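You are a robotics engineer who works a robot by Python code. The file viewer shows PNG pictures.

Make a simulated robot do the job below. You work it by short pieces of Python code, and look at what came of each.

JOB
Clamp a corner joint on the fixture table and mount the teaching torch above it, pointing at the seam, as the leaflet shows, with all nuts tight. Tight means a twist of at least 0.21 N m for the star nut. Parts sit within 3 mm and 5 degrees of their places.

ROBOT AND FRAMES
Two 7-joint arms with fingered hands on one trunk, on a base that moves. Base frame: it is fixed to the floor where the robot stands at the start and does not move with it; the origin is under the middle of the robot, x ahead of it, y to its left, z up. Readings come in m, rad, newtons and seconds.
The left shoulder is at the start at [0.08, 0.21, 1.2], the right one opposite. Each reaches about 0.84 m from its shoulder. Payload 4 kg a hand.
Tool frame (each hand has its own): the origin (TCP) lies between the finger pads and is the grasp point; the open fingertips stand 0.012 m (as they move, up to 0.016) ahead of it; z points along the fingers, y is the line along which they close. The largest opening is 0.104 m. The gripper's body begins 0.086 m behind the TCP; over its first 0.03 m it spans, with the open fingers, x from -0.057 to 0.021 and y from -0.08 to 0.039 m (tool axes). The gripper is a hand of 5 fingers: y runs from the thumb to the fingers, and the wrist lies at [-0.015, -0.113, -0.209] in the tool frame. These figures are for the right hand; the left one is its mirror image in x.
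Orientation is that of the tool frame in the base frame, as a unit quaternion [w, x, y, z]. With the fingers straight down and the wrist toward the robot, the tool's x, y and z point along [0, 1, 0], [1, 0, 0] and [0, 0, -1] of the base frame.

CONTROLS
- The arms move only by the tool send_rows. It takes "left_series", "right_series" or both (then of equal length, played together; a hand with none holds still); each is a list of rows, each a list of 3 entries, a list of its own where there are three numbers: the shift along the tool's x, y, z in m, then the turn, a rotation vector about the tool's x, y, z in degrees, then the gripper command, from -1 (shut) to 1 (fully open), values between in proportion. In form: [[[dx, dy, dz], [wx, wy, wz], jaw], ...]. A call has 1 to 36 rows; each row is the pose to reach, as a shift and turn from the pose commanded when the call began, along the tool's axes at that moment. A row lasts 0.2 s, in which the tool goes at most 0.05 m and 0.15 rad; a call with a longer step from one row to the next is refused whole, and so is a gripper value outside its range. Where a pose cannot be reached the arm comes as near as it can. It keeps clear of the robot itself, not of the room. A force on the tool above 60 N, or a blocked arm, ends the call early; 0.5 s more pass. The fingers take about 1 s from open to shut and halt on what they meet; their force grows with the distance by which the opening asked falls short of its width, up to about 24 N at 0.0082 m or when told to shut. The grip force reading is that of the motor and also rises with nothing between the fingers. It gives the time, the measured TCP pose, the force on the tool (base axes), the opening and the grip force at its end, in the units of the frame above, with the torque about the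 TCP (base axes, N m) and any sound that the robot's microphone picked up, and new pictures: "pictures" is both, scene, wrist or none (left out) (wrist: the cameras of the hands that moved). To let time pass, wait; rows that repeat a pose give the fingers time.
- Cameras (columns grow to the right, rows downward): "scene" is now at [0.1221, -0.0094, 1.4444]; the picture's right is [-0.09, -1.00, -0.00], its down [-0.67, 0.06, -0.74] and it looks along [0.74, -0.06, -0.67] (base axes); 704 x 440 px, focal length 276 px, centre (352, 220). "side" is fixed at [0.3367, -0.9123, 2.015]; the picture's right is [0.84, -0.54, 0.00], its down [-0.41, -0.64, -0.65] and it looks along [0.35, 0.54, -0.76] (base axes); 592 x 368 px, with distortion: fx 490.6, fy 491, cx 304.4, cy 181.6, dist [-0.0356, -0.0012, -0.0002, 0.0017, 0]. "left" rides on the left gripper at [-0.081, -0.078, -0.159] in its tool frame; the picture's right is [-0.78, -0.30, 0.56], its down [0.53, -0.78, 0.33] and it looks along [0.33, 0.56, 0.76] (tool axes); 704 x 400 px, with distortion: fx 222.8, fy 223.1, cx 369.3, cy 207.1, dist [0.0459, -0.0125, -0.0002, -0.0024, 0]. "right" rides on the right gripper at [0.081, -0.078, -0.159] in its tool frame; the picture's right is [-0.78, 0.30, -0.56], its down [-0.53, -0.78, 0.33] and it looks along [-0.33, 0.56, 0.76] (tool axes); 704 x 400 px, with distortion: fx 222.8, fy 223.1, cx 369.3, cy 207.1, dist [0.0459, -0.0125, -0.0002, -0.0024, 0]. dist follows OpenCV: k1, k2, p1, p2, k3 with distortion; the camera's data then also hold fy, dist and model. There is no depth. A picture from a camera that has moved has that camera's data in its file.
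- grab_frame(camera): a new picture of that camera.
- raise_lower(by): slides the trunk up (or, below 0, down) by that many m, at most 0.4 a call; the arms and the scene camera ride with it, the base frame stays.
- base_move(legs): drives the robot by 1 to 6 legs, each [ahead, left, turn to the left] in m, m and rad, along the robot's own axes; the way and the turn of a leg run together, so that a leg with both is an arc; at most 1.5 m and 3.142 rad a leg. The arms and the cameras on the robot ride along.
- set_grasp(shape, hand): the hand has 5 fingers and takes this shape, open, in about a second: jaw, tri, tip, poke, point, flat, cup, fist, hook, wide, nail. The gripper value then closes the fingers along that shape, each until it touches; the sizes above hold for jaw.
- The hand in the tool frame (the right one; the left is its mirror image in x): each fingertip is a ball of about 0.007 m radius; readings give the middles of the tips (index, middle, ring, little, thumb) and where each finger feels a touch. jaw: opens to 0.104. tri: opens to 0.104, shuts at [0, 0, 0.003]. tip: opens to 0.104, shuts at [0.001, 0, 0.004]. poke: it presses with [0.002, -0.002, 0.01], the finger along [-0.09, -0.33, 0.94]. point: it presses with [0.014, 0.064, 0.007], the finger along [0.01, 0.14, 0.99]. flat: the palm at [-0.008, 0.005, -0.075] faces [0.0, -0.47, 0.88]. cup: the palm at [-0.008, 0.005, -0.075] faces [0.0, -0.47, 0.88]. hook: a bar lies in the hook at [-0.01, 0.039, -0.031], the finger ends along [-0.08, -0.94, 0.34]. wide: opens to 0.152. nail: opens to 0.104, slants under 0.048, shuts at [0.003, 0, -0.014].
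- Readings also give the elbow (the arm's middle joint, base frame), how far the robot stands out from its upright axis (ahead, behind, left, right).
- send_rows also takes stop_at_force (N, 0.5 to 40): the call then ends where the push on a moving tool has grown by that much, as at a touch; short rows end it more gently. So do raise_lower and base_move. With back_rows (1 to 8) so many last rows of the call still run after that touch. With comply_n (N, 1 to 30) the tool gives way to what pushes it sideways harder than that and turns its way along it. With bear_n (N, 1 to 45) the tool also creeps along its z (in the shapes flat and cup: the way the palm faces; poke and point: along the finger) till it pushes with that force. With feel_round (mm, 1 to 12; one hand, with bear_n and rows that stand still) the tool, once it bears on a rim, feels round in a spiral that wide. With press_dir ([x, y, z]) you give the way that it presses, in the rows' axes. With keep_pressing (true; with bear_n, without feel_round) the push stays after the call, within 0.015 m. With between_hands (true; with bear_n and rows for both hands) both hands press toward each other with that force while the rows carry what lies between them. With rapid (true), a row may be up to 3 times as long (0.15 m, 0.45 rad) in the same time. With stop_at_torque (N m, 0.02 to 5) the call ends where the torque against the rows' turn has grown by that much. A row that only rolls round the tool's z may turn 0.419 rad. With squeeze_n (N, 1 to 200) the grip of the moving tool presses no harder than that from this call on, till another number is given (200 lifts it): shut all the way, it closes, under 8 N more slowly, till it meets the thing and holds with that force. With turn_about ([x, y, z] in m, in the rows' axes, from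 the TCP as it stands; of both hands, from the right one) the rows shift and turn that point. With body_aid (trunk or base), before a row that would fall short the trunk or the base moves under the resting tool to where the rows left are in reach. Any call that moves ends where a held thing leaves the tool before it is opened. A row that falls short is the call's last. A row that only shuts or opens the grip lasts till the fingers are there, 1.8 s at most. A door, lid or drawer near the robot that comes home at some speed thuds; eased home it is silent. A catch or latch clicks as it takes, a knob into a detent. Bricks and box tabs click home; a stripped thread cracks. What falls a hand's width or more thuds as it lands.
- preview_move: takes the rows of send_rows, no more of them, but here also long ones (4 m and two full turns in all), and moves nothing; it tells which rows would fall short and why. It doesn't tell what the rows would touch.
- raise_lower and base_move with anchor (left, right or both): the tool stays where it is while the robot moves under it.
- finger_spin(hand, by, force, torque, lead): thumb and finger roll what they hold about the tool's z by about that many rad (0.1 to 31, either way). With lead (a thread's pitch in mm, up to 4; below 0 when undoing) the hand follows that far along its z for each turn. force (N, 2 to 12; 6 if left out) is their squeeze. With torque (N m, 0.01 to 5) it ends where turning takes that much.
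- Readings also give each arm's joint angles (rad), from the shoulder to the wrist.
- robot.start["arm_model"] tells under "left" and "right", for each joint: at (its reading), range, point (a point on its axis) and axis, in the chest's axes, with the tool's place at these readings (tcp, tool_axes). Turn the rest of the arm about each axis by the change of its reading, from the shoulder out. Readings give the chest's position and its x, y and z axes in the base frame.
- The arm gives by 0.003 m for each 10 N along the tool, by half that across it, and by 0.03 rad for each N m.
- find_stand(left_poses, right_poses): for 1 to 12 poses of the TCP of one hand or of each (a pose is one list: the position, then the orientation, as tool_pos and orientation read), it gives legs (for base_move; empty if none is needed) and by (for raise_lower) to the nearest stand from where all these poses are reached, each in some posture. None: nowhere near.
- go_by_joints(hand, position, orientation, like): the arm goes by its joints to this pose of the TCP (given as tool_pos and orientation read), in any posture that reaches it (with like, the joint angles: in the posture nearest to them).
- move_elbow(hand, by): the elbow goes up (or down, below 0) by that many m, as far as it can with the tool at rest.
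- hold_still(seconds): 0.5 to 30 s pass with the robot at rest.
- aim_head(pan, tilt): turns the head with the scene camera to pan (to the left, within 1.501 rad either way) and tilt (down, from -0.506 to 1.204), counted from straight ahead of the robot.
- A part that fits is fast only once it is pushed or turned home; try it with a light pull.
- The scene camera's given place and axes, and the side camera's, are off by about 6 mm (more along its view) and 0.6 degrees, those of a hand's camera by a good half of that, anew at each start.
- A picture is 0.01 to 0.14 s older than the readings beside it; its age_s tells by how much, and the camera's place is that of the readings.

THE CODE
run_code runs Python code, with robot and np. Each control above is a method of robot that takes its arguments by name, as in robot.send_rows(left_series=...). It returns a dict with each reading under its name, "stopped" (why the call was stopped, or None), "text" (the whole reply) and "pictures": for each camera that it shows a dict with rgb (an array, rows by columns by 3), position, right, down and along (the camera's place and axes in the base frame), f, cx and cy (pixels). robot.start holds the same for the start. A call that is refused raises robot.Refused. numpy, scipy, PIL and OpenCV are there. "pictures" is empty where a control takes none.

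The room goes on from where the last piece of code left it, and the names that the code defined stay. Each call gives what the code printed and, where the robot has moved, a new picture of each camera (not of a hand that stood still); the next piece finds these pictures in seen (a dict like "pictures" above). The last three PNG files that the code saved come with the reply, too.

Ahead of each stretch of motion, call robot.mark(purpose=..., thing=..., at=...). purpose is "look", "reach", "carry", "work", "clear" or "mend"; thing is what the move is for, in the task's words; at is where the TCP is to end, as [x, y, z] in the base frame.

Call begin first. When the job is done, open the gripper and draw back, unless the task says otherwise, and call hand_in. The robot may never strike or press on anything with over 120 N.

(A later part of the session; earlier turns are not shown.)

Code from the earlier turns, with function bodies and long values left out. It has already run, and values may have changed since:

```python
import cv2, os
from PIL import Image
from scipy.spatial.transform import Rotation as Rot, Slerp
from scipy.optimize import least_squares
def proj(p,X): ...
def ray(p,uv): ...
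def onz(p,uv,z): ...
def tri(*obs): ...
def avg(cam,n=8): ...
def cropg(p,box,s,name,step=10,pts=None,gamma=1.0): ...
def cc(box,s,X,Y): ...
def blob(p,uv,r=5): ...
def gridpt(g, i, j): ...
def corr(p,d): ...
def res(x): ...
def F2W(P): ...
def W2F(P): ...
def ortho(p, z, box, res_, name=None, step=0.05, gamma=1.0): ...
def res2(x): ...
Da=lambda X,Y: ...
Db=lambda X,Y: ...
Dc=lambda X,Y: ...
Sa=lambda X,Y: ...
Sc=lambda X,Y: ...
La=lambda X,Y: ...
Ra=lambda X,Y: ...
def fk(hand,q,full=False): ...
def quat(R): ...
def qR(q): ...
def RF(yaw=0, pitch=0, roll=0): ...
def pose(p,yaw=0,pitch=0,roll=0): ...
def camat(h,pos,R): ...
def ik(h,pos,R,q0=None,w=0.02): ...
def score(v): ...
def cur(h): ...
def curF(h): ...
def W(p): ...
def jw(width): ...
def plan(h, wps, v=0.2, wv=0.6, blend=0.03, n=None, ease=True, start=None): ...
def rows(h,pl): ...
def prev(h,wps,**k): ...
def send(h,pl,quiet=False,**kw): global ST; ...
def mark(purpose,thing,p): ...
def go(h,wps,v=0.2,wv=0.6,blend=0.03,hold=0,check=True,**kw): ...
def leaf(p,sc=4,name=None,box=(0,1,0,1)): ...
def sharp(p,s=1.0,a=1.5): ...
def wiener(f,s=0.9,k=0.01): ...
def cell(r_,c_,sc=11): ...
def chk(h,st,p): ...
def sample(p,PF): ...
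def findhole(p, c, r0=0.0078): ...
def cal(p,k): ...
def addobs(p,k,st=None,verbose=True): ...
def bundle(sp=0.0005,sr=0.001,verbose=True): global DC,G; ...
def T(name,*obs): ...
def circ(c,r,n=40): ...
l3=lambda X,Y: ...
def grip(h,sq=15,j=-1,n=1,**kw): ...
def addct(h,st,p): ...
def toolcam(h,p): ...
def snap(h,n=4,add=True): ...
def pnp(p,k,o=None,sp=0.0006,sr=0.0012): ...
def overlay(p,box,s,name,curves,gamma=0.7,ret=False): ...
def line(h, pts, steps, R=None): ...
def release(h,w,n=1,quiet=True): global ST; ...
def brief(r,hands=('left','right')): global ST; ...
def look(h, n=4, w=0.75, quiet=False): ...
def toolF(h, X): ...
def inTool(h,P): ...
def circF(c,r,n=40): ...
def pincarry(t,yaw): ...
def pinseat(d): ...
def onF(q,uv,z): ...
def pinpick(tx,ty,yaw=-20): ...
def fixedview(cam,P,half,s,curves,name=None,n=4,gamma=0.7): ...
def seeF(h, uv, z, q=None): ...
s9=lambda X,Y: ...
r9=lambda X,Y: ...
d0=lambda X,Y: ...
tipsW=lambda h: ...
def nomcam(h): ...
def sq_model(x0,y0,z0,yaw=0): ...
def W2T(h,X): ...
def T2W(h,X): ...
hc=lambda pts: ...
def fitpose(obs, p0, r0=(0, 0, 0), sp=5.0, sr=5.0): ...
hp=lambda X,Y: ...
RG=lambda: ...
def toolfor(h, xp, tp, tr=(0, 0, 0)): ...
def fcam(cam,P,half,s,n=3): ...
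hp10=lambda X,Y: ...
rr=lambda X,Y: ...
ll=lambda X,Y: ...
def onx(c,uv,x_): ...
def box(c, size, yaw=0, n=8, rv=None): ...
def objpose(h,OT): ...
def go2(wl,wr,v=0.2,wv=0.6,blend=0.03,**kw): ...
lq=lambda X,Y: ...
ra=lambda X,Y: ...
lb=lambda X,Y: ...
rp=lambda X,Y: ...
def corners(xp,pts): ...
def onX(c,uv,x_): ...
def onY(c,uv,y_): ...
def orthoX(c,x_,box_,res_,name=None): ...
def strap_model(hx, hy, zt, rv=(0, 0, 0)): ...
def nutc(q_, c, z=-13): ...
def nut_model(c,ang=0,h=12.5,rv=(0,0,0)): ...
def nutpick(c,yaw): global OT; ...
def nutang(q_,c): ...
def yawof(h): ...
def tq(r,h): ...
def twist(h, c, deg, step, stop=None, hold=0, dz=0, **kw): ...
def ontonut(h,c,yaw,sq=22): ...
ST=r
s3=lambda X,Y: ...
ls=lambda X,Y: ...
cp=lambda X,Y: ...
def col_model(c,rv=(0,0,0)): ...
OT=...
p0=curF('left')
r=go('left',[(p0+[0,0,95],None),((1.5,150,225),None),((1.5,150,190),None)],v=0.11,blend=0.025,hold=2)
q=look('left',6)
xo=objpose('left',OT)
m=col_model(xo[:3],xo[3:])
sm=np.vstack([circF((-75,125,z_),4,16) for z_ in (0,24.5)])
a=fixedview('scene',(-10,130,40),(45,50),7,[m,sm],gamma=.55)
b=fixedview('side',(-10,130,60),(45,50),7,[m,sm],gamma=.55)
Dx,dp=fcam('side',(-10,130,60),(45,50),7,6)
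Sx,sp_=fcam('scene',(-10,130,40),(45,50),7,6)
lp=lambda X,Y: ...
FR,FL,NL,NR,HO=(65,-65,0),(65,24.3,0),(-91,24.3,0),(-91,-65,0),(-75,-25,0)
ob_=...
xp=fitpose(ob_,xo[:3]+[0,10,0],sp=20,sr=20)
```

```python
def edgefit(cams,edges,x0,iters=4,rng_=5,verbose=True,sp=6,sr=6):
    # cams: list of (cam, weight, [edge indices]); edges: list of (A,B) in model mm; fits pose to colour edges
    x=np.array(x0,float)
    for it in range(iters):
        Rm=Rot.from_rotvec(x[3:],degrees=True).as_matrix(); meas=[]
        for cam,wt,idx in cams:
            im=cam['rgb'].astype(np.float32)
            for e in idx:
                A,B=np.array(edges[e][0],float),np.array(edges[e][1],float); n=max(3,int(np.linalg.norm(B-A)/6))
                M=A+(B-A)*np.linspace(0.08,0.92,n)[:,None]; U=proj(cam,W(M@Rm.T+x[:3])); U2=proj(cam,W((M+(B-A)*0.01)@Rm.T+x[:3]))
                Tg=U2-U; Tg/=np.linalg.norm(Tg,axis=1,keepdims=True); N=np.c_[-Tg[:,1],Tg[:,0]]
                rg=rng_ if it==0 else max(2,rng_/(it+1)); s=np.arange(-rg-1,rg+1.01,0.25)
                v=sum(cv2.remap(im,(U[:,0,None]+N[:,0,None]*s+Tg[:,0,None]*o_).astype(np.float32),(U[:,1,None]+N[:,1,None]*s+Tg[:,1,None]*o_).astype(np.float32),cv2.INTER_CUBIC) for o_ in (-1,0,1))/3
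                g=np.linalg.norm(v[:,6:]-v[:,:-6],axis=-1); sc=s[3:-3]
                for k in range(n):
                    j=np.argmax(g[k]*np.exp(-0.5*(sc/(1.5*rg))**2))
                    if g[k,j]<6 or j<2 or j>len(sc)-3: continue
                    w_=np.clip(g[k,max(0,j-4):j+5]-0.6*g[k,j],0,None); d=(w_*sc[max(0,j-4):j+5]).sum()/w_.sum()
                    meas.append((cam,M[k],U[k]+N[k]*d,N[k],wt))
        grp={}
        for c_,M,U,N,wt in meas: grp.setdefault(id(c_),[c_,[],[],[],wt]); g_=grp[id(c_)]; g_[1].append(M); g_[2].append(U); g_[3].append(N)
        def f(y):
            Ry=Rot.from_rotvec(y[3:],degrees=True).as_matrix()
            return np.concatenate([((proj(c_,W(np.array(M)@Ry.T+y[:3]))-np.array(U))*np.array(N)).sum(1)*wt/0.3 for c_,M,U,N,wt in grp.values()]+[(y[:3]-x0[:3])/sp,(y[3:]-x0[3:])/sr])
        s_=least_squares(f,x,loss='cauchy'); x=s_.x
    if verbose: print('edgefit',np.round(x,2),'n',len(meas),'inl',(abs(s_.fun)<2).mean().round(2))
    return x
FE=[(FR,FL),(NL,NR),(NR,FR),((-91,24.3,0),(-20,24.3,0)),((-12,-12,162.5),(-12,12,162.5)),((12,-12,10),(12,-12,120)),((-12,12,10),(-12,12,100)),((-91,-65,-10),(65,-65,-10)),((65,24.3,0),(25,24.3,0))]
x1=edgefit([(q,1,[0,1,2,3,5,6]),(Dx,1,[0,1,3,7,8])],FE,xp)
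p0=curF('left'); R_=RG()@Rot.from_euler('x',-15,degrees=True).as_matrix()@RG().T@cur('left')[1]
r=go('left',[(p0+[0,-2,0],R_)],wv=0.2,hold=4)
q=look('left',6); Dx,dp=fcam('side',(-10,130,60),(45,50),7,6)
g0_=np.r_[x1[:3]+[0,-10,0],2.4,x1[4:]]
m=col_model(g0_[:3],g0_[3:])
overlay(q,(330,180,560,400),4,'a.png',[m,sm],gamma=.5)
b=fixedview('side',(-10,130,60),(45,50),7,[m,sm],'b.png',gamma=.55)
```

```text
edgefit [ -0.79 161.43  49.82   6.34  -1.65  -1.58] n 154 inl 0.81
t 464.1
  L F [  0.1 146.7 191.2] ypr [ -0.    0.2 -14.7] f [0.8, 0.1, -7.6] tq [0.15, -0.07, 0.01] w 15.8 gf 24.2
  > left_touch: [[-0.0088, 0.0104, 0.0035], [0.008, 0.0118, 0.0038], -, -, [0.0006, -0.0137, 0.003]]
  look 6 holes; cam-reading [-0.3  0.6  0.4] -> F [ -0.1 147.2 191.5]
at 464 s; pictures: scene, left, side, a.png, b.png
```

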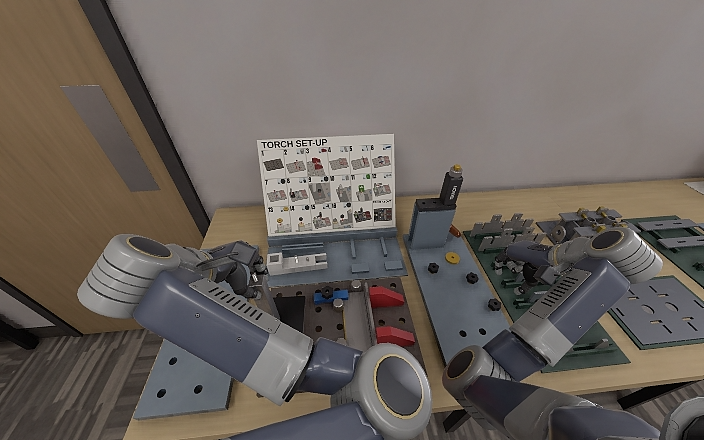

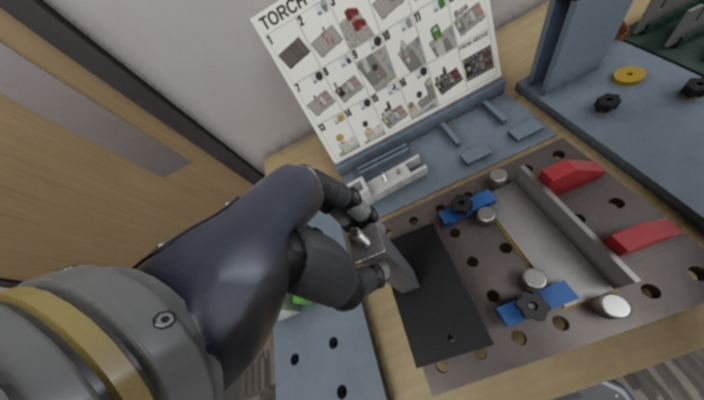

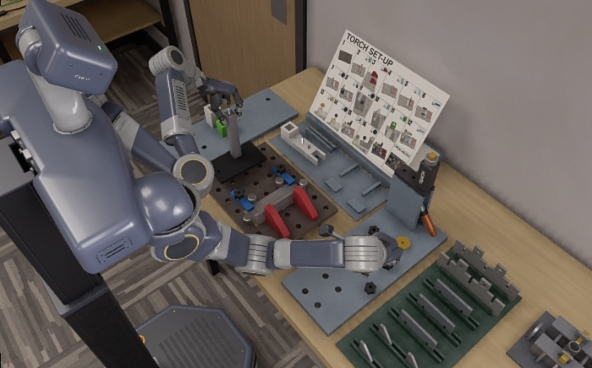

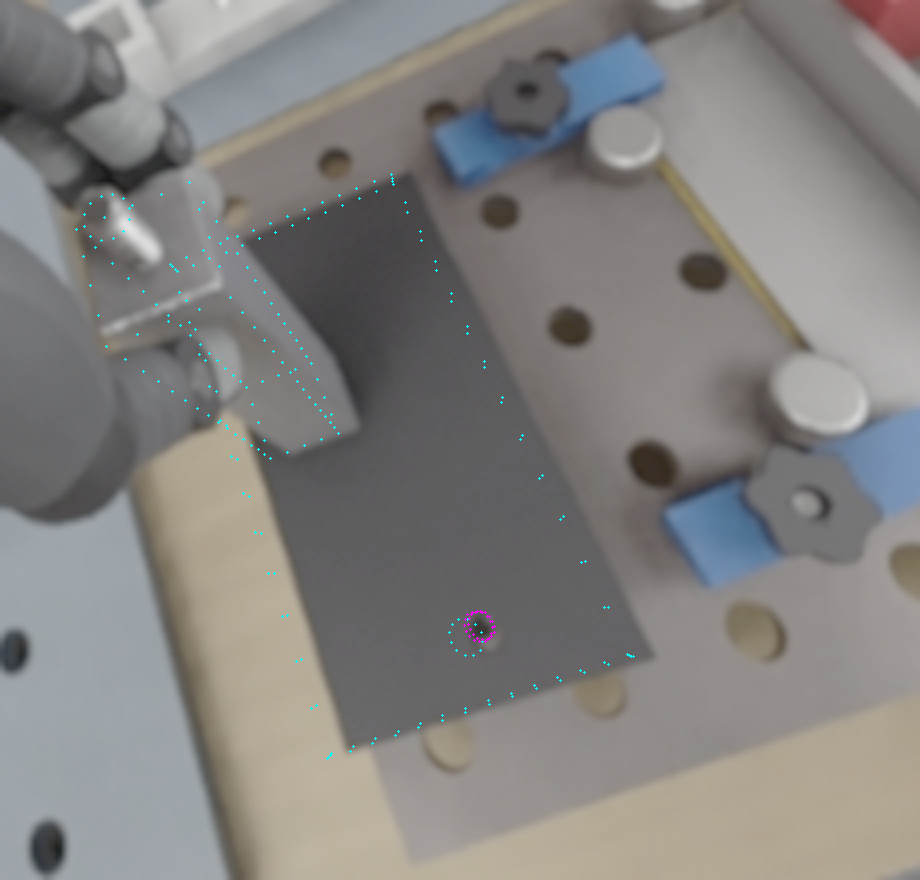

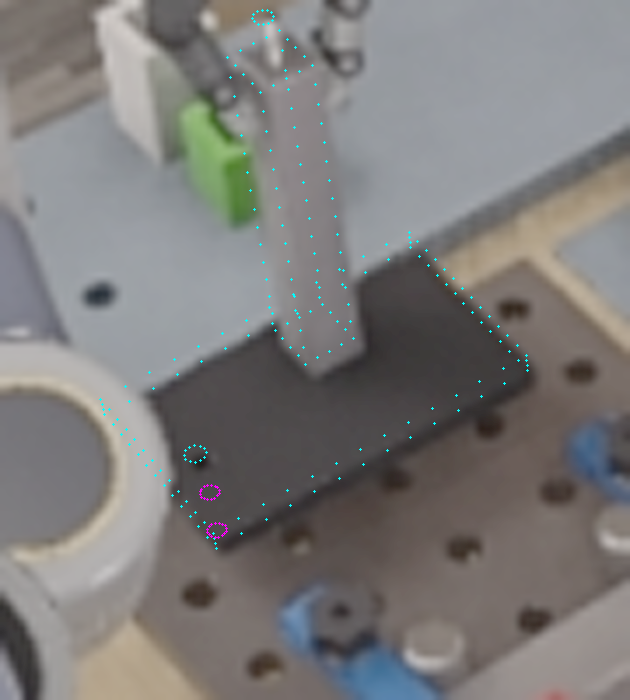

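```python
print('elbows',W2F(ST['right_elbow'])*1000,W2F(ST['left_elbow'])*1000,ST['left_joint angles'])
lp=lambda X,Y:cc((330,180),4,X,Y)
ob_=[(q,FR,lp(411,172),.4),(q,NL,lp(348,752),.4),(q,NR,lp(656,657),.4),(q,HO,lp(482,634),.5),(q,(-12,-12,162.5),lp(222,285),.7),(q,(-12,12,162.5),lp(103,333),.7),(q,(-12,-12,0),lp(359,427),.6),
(Dx,HO,dp(196,461),.4),(Dx,FL,dp(420,248),.4),(Dx,FR,dp(536,365),.5)]
xp=fitpose(ob_,g0_[:3],sp=20,sr=20)
FE[7]=((-91,-65,-10),(65,-65,-10))
x1=edgefit([(q,1,[0,1,2,3,4,5]),(Dx,1,[0,7,8,5])],FE,xp,rng_=2)
print(corners(x1,[(-75,-25,-10),(50,0,-25),(-50,0,-25)]))
overlay(q,(330,180,560,400),4,'a.png',[col_model(x1[:3],x1[3:]),sm],gamma=.5)
```

```text
elbows [-185.827  -218.9617  125.8881] [-220.4229  -37.9789  267.8881] [-1.021, 1.201, 1.312, 2.215, -0.702, -1.808, -0.785]
pose [ -1.29 145.19  47.49  -0.05  -0.32  -2.3 ] res [ 0.3 -0.8 -1.6  0.4 -0.  -0.4  1.5  0.   0.  -0.  -0.1  0.1 -0.8  0.7  1.6  0.3 -0.4  0.4 -0.6  0.8]
edgefit [ -1.61 145.16  48.48   0.57  -0.55  -2.02] n 148 inl 0.81
[[-77.3394 122.9306  37.5149]
 [ 48.6057 143.6404  23.9532]
 [-51.3273 147.1759  23.0052]]
at 464 s; pictures: a.png
```

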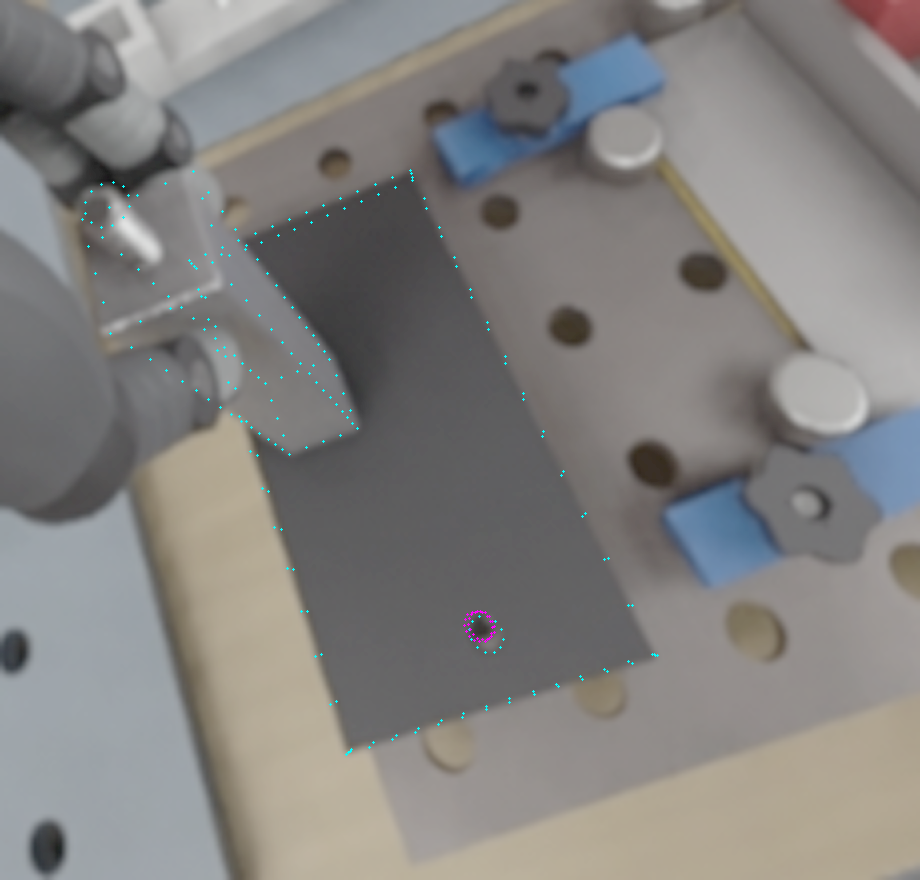

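```python
def setOT(h,xp): return (W2T(h,W(xp[:3])),cur(h)[1].T@RG()@Rot.from_rotvec(xp[3:],degrees=True).as_matrix())
xa=(x1+xp)/2; OT=setOT('left',xa)
xa2=xa.copy(); xa2[3:5]=0
p,R_=toolfor('left',xa2,(0,150,38))
r=go('left',[(p,R_)],v=0.025,wv=0.1,hold=1)
def footfit():
    global q,Dx
    q=look('left',5); Dx=cal(avg('side',5),'D'); xo=objpose('left',OT)
    x1=edgefit([(q,1,[0,1,2,3,4,5]),(Dx,1,[0,7,8,5])],FE,xo,rng_=4)
    print(corners(x1,[(-75,-25,-10),(50,0,-25),(-50,0,-25)]))
    a=overlay(q,(330,180,560,400),3,None,[col_model(x1[:3],x1[3:]),sm],gamma=.5)
    u=proj(q,W((-75,125,25)))[0].astype(int); b=overlay(q,(u[0]-15,u[1]-15,u[0]+15,u[1]+15),22,None,[col_model(x1[:3],x1[3:]),sm],gamma=.5)
    Image.fromarray(np.hstack([a,b])).save('a.png'); return x1
x1=footfit()
```

```text
t 465.5
  L F [  1.6 153.5 181.2] ypr [  2.    0.3 -14.9] f [0.1, 0.4, -7.9] tq [0.09, -0.01, 0.01] w 15.8 gf 24.0
  > left_touch: [[-0.0085, 0.0114, 0.0043], [0.0081, 0.0115, 0.0028], -, -, [0.0003, -0.0144, 0.0029]]
  look 6 holes; cam-reading [-0.3 -0.3  0.5] -> F [  1.4 153.3 181.5]
edgefit [ -0.27 151.77  37.94   1.05  -0.41   1.23] n 144 inl 0.9
[[-74.6443 125.3576  26.9246]
 [ 49.89   153.3023  13.3117]
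 [-50.0843 151.16    12.5704]]
at 465 s; pictures: scene, left, side, a.png
```

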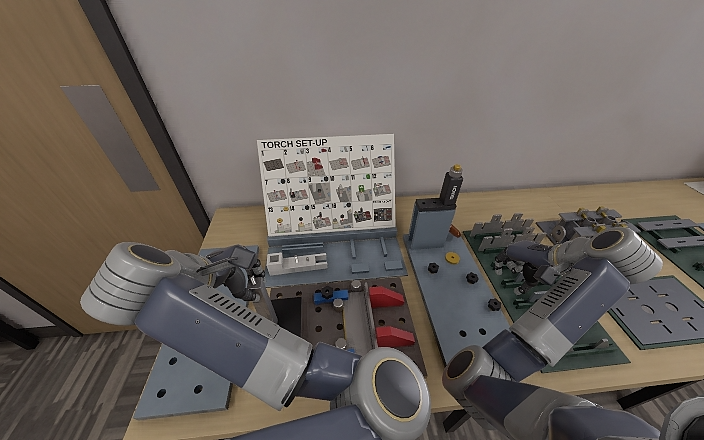

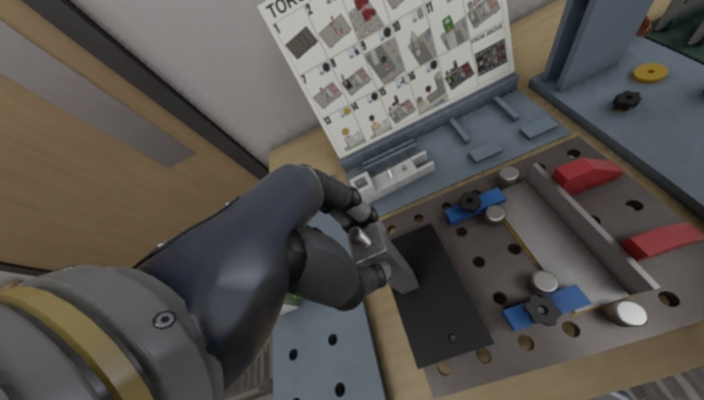

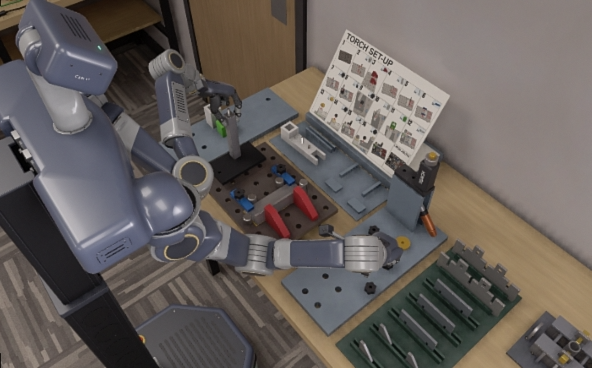

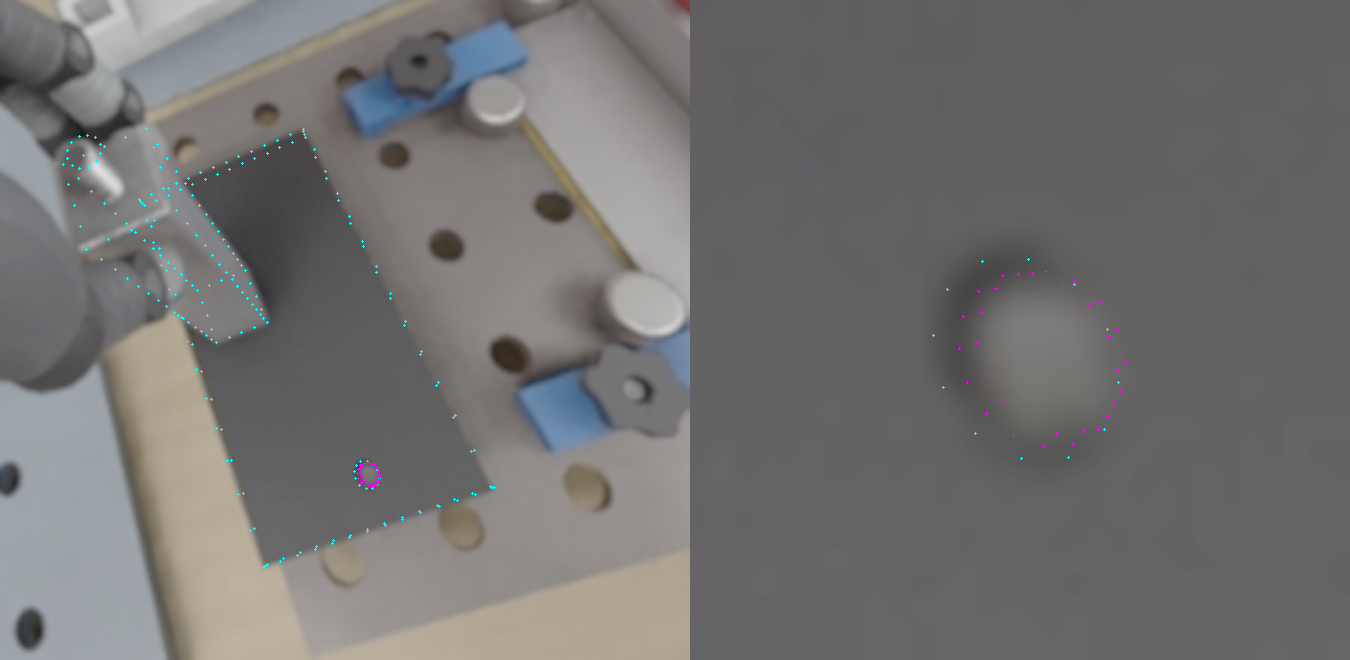

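```python
import inspect
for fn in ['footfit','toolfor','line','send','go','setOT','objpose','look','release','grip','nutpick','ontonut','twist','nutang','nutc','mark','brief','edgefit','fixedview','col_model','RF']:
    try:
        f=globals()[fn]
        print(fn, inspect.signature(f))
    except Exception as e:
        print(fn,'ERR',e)
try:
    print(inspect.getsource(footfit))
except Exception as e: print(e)
x1=footfit()
print(x1)
print(curF('left'))
```

```text
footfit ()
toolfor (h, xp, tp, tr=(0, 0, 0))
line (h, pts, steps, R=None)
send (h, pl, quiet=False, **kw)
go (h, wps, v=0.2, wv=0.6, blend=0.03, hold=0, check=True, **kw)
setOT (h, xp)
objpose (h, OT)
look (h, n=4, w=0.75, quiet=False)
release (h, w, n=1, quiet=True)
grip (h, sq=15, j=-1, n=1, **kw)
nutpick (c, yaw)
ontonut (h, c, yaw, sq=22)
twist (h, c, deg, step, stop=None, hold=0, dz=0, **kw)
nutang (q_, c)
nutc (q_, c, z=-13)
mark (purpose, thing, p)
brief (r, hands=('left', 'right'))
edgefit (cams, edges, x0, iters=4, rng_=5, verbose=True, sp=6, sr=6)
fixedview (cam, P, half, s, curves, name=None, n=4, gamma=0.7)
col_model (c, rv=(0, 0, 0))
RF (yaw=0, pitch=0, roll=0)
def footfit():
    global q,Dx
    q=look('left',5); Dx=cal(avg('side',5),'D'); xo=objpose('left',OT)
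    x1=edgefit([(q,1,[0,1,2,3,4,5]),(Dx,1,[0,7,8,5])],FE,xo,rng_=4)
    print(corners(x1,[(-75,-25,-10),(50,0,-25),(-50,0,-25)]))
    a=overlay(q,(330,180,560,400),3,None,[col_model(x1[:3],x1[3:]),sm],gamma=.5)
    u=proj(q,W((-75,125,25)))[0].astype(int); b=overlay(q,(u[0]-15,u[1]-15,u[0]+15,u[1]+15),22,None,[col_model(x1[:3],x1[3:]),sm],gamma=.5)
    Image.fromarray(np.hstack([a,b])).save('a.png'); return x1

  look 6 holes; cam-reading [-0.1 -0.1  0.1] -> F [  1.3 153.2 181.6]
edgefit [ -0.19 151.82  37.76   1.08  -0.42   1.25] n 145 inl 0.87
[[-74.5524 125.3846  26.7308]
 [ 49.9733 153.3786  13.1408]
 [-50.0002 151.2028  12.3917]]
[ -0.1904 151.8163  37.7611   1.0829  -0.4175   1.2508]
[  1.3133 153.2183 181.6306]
at 465 s; pictures: a.png
```

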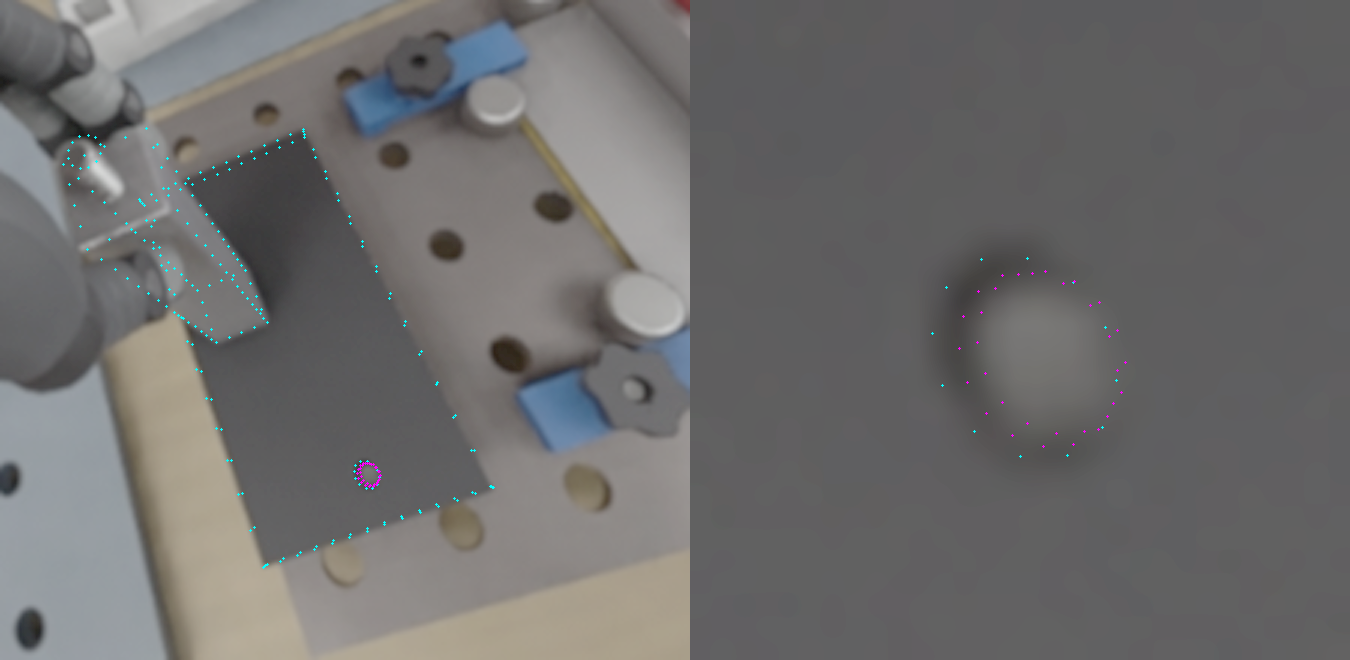

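```python
h='left'
mark('carry','column foot',(1,151,153.5))
p,R=toolfor(h,x1,(-0.1,149.8,36.5),(1.08,-0.42,0))
p2,_=toolfor(h,x1,(-0.1,149.8,28.5),(1.08,-0.42,0))
print(p,p2)
pl=line(h,[p,p2],[1.5,2],R=R)
print(len(pl))
r=send(h,pl,stop_at_force=4)
x1=footfit()
```

```text
[  1.4572 151.1646 180.3693] [  1.4572 151.1646 172.3693]
6
t 467.0
  L F [  1.6 151.5 173.4] ypr [  1.    0.1 -14.9] f [-0.1, -0.6, -7.4] tq [0.09, -0.04, 0.0] w 15.8 gf 24.1
  > left_touch: [[-0.0095, 0.0113, 0.0045], [0.0085, 0.0112, 0.003], -, -, [-0.0001, -0.0141, 0.0028]]
  look 6 holes; cam-reading [-0.2 -0.4 -0.3] -> F [  1.4 151.2 173.2]
edgefit [  0.04 150.28  29.62   1.27  -0.57   0.06] n 145 inl 0.81
[[-74.8242 125.4308  18.3181]
 [ 50.2894 150.8757   5.122 ]
 [-49.7056 150.7799   4.1239]]
at 467 s; pictures: scene, left, side, a.png
```

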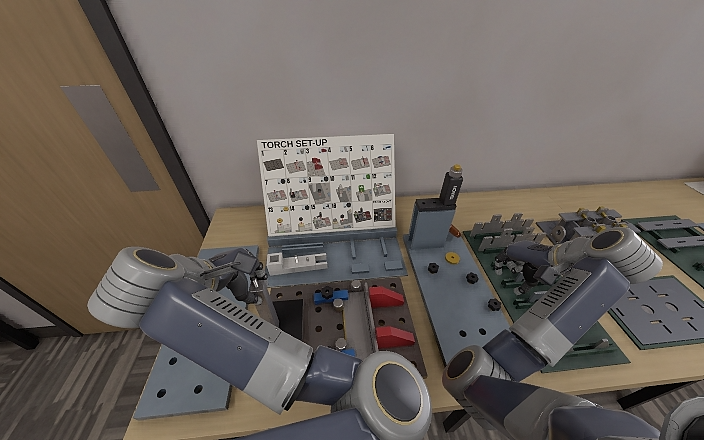

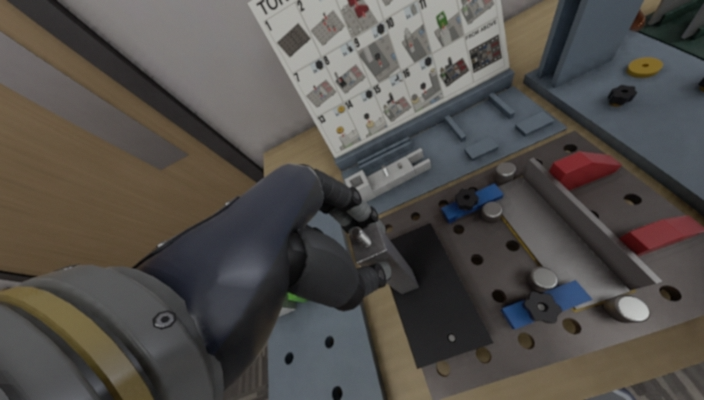

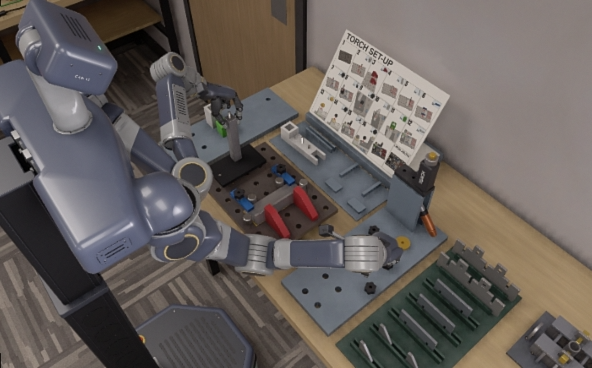

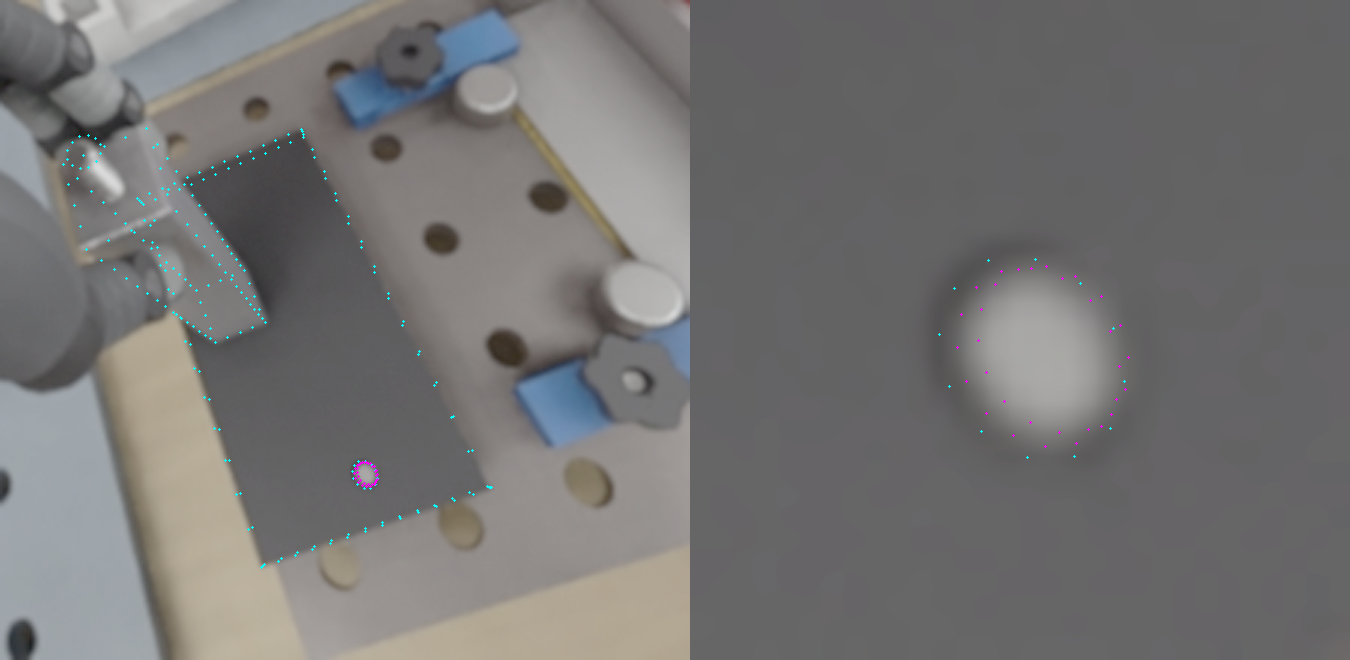

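```python
c=curF(h); R=cur(h)[1]
p=c+np.array([-0.2,-0.7,-2.5]); p2=c+np.array([-0.2,-0.7,-9]); p3=c+np.array([-0.2,-0.7,-21.5])
pl=line(h,[p,p2,p3],[1.5,1.5,2.5])
r=send(h,pl,stop_at_force=6)
x1=footfit()
```

```text
t 470.0 STOP: stopped in row 12 (left hand): the force on the tool changed by as much as was asked; the commanded pose now l
  L F [  1.  150.3 158.6] ypr [  1.    0.1 -15.1] f [0.5, -0.8, -5.6] tq [0.09, -0.04, 0.02] w 16.1 gf 24.2
  > left_touch: [[-0.009, 0.0112, 0.0041], [0.0097, 0.0123, 0.0026], -, -, [0.0009, -0.0138, 0.0029]]
  look 6 holes; cam-reading [ 1.   0.5 -1.2] -> F [  1.7 150.5 157.7]
edgefit [ -0.16 149.35  12.21   0.58  -0.02   0.16] n 148 inl 0.88
[[-75.087  124.2378   1.9261]
 [ 49.8475 149.7389 -12.7735]
 [-50.1521 149.4586 -12.8105]]
at 470 s; pictures: scene, left, side, a.png
```

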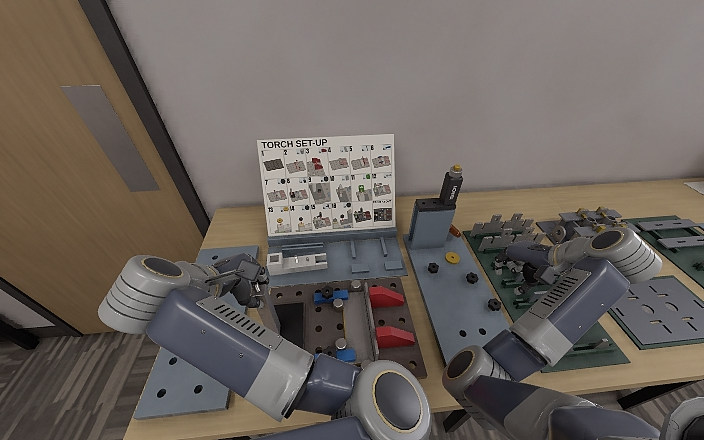

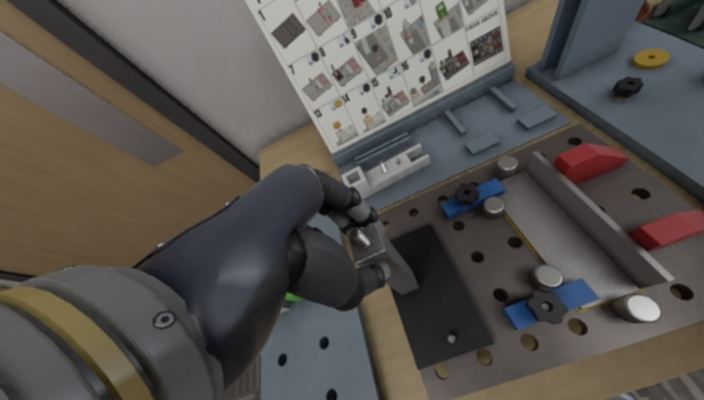

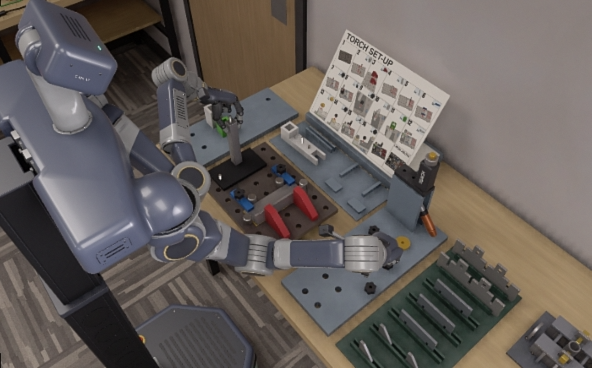

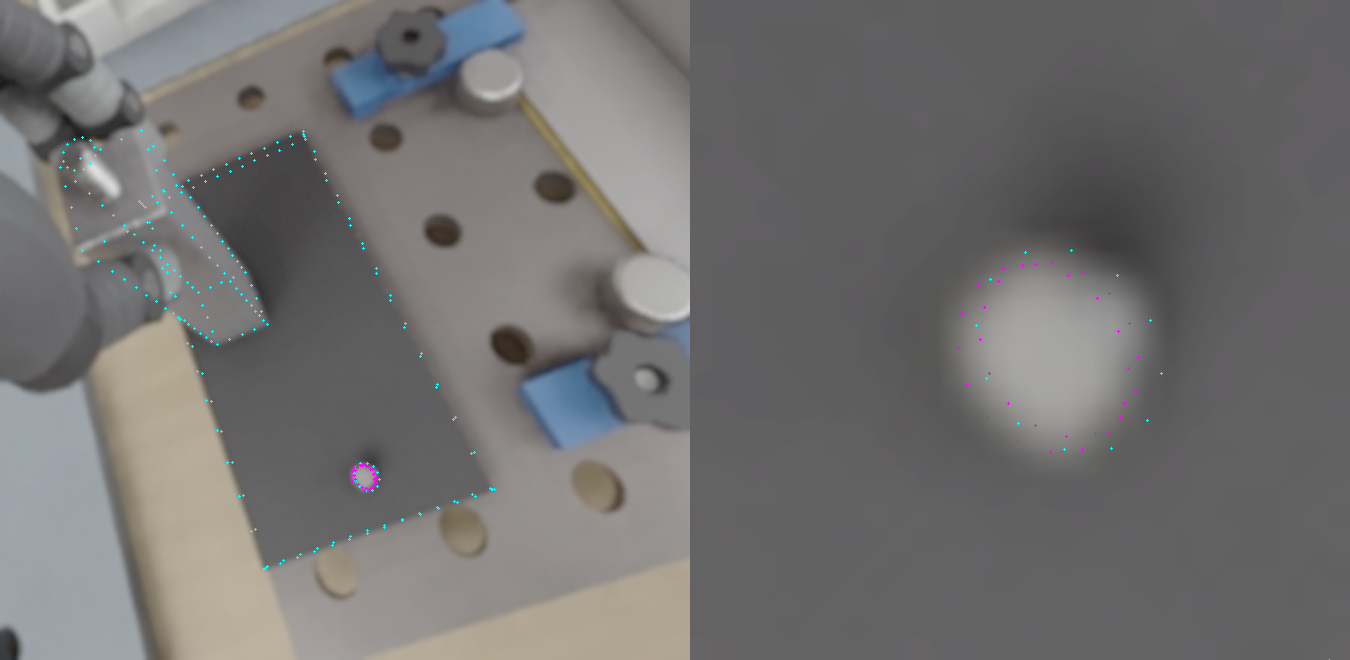

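```python
c=curF(h)
pl=line(h,[c+np.array([0,0,-4.5])],[0.75])
r=send(h,pl,stop_at_force=10)
x1=footfit()
```

```text
t 471.3
  L F [  1.9 150.9 156.7] ypr [  1.2   0.3 -15. ] f [0.2, 3.3, 2.8] tq [0.06, -0.01, 0.06] w 16.3 gf 24.0
  > left_touch: [[-0.0091, 0.0108, 0.0045], [0.0096, 0.0126, 0.0035], -, -, [0.0, -0.0133, 0.0034]]
  look 6 holes; cam-reading [-0.   0.1 -0.2] -> F [  1.9 150.9 156.6]
edgefit [ -0.13 149.23  12.39   0.48  -0.03   0.04] n 149 inl 0.88
[[-75.1013 124.2546   2.1439]
 [ 49.8879 149.473  -12.5778]
 [-50.112  149.3983 -12.6322]]
at 471 s; pictures: scene, side, a.png
```

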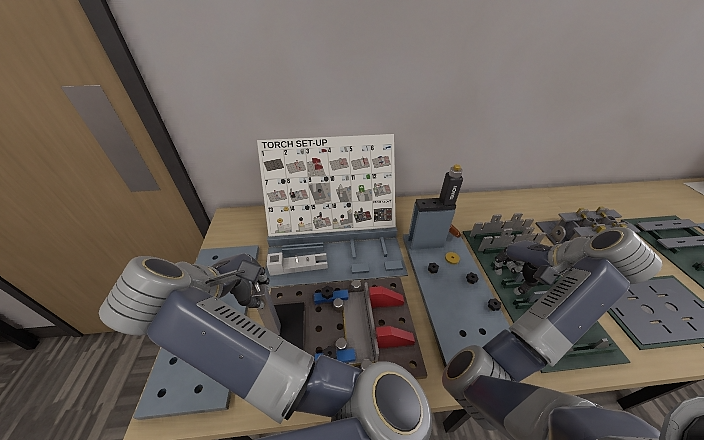

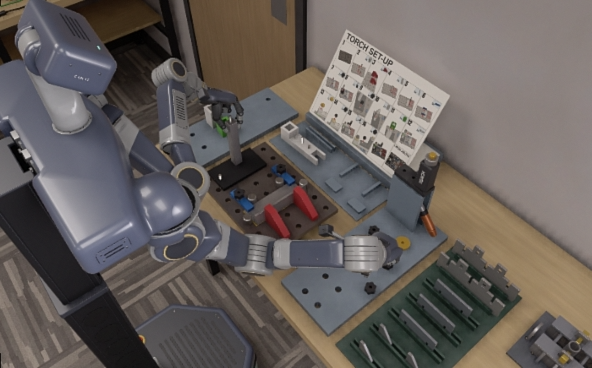

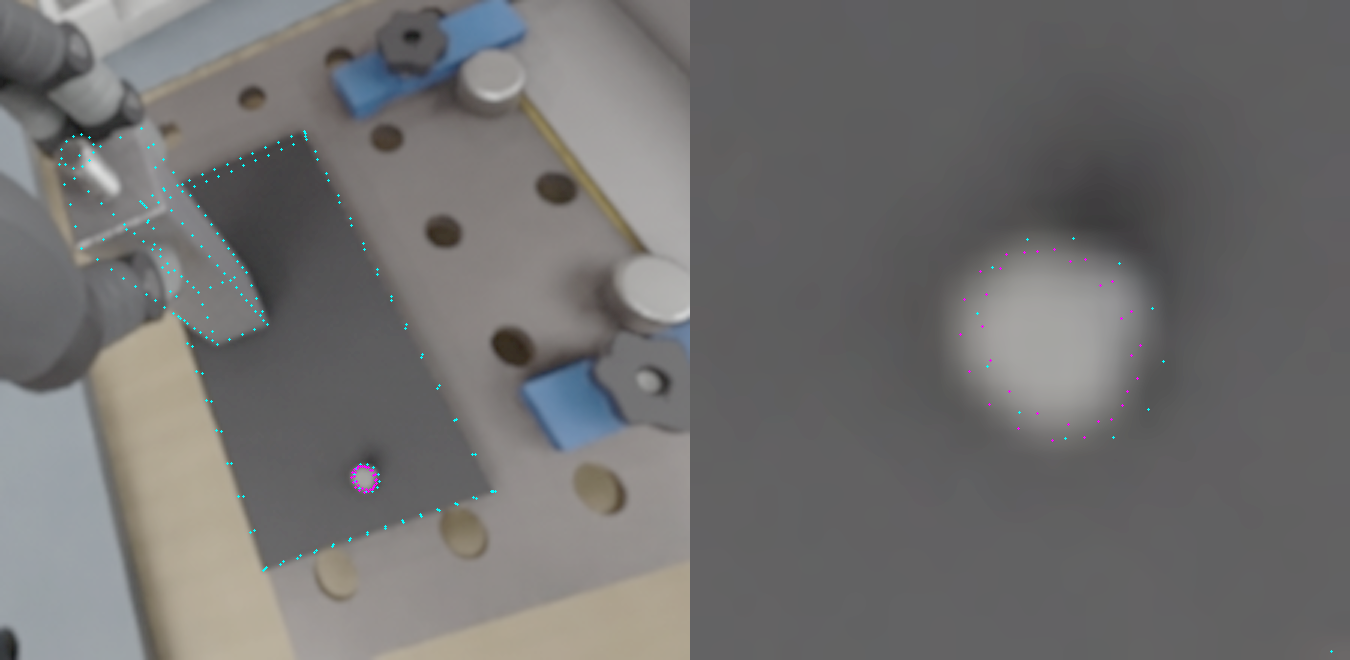

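```python
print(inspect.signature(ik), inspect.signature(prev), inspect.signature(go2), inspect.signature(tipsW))
am=robot.start['arm_model']
print(am['left'].keys() if isinstance(am['left'],dict) else type(am['left']))
print(am['left'])
print({k:v for k,v in ST.items() if k not in('pictures','text')})
print(np.round(W2F(np.array(tipsW('right'))),1)); print(np.round(W2F(np.array(tipsW('left'))),1))
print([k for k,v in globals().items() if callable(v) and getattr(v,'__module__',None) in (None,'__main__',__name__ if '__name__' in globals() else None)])
```

```text
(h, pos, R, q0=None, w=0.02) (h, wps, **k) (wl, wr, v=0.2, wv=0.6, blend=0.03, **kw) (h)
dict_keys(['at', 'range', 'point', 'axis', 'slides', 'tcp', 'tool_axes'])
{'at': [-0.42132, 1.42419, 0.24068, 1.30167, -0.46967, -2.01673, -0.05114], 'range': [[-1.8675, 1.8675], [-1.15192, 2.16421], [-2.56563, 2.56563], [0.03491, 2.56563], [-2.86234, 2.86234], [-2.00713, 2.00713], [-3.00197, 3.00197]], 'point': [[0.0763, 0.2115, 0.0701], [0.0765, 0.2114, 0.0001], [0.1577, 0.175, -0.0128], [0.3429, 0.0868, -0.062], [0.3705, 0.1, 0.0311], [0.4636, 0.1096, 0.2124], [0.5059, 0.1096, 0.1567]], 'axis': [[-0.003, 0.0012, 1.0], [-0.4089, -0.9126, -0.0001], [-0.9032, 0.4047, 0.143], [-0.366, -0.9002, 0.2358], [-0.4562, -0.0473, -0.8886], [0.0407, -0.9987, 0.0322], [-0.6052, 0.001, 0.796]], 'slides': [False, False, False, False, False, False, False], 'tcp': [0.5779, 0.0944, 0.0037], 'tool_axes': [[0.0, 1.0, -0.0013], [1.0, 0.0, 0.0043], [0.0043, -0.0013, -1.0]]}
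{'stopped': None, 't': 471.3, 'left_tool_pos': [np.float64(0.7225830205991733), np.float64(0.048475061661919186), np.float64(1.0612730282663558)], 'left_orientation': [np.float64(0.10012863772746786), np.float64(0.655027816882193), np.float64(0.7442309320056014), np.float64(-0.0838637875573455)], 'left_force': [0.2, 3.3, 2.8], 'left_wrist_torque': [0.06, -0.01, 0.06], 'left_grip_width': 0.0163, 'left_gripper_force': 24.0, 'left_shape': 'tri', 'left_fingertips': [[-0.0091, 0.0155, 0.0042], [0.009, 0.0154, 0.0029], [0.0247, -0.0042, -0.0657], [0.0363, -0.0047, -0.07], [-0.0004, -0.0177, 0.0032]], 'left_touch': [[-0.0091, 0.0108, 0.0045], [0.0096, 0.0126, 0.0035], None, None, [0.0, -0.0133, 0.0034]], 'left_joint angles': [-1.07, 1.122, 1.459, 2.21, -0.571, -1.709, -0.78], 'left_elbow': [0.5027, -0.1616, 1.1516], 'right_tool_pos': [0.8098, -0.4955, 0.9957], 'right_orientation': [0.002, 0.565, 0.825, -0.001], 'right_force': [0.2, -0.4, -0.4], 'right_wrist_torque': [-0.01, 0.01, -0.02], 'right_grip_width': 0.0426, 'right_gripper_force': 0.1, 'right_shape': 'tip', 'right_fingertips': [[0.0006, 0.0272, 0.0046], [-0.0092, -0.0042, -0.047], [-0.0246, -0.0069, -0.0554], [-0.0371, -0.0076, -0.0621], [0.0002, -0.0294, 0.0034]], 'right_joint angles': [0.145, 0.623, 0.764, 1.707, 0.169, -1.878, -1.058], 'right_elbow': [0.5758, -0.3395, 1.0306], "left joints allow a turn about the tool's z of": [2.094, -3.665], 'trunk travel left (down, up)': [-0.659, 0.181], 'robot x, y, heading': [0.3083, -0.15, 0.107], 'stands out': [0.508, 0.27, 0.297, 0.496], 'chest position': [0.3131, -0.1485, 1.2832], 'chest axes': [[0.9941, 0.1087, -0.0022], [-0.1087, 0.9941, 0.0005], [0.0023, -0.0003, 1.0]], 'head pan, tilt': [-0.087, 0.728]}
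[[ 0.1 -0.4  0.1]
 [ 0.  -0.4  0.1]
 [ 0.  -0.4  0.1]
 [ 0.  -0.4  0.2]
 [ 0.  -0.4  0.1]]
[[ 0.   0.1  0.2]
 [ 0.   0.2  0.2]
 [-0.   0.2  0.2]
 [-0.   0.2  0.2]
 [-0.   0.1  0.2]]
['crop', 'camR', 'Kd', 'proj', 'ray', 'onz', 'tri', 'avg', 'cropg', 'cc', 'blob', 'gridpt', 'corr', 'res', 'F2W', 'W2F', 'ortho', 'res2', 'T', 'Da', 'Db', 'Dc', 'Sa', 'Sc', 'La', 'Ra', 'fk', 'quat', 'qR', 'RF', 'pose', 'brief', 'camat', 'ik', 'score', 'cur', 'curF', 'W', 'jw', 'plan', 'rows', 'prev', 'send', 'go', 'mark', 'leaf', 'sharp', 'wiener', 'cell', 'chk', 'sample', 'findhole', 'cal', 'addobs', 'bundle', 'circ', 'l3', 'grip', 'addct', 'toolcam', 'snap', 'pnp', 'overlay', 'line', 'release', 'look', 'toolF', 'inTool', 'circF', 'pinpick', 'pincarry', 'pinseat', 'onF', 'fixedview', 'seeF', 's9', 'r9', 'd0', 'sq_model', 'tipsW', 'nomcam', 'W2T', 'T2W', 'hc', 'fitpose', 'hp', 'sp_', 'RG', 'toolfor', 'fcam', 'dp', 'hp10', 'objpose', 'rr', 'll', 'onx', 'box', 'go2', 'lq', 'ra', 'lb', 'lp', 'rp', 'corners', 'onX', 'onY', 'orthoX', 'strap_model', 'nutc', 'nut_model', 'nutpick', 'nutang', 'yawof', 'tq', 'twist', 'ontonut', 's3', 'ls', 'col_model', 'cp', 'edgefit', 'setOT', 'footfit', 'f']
at 471 s; pictures: none, as the robot has not moved
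```

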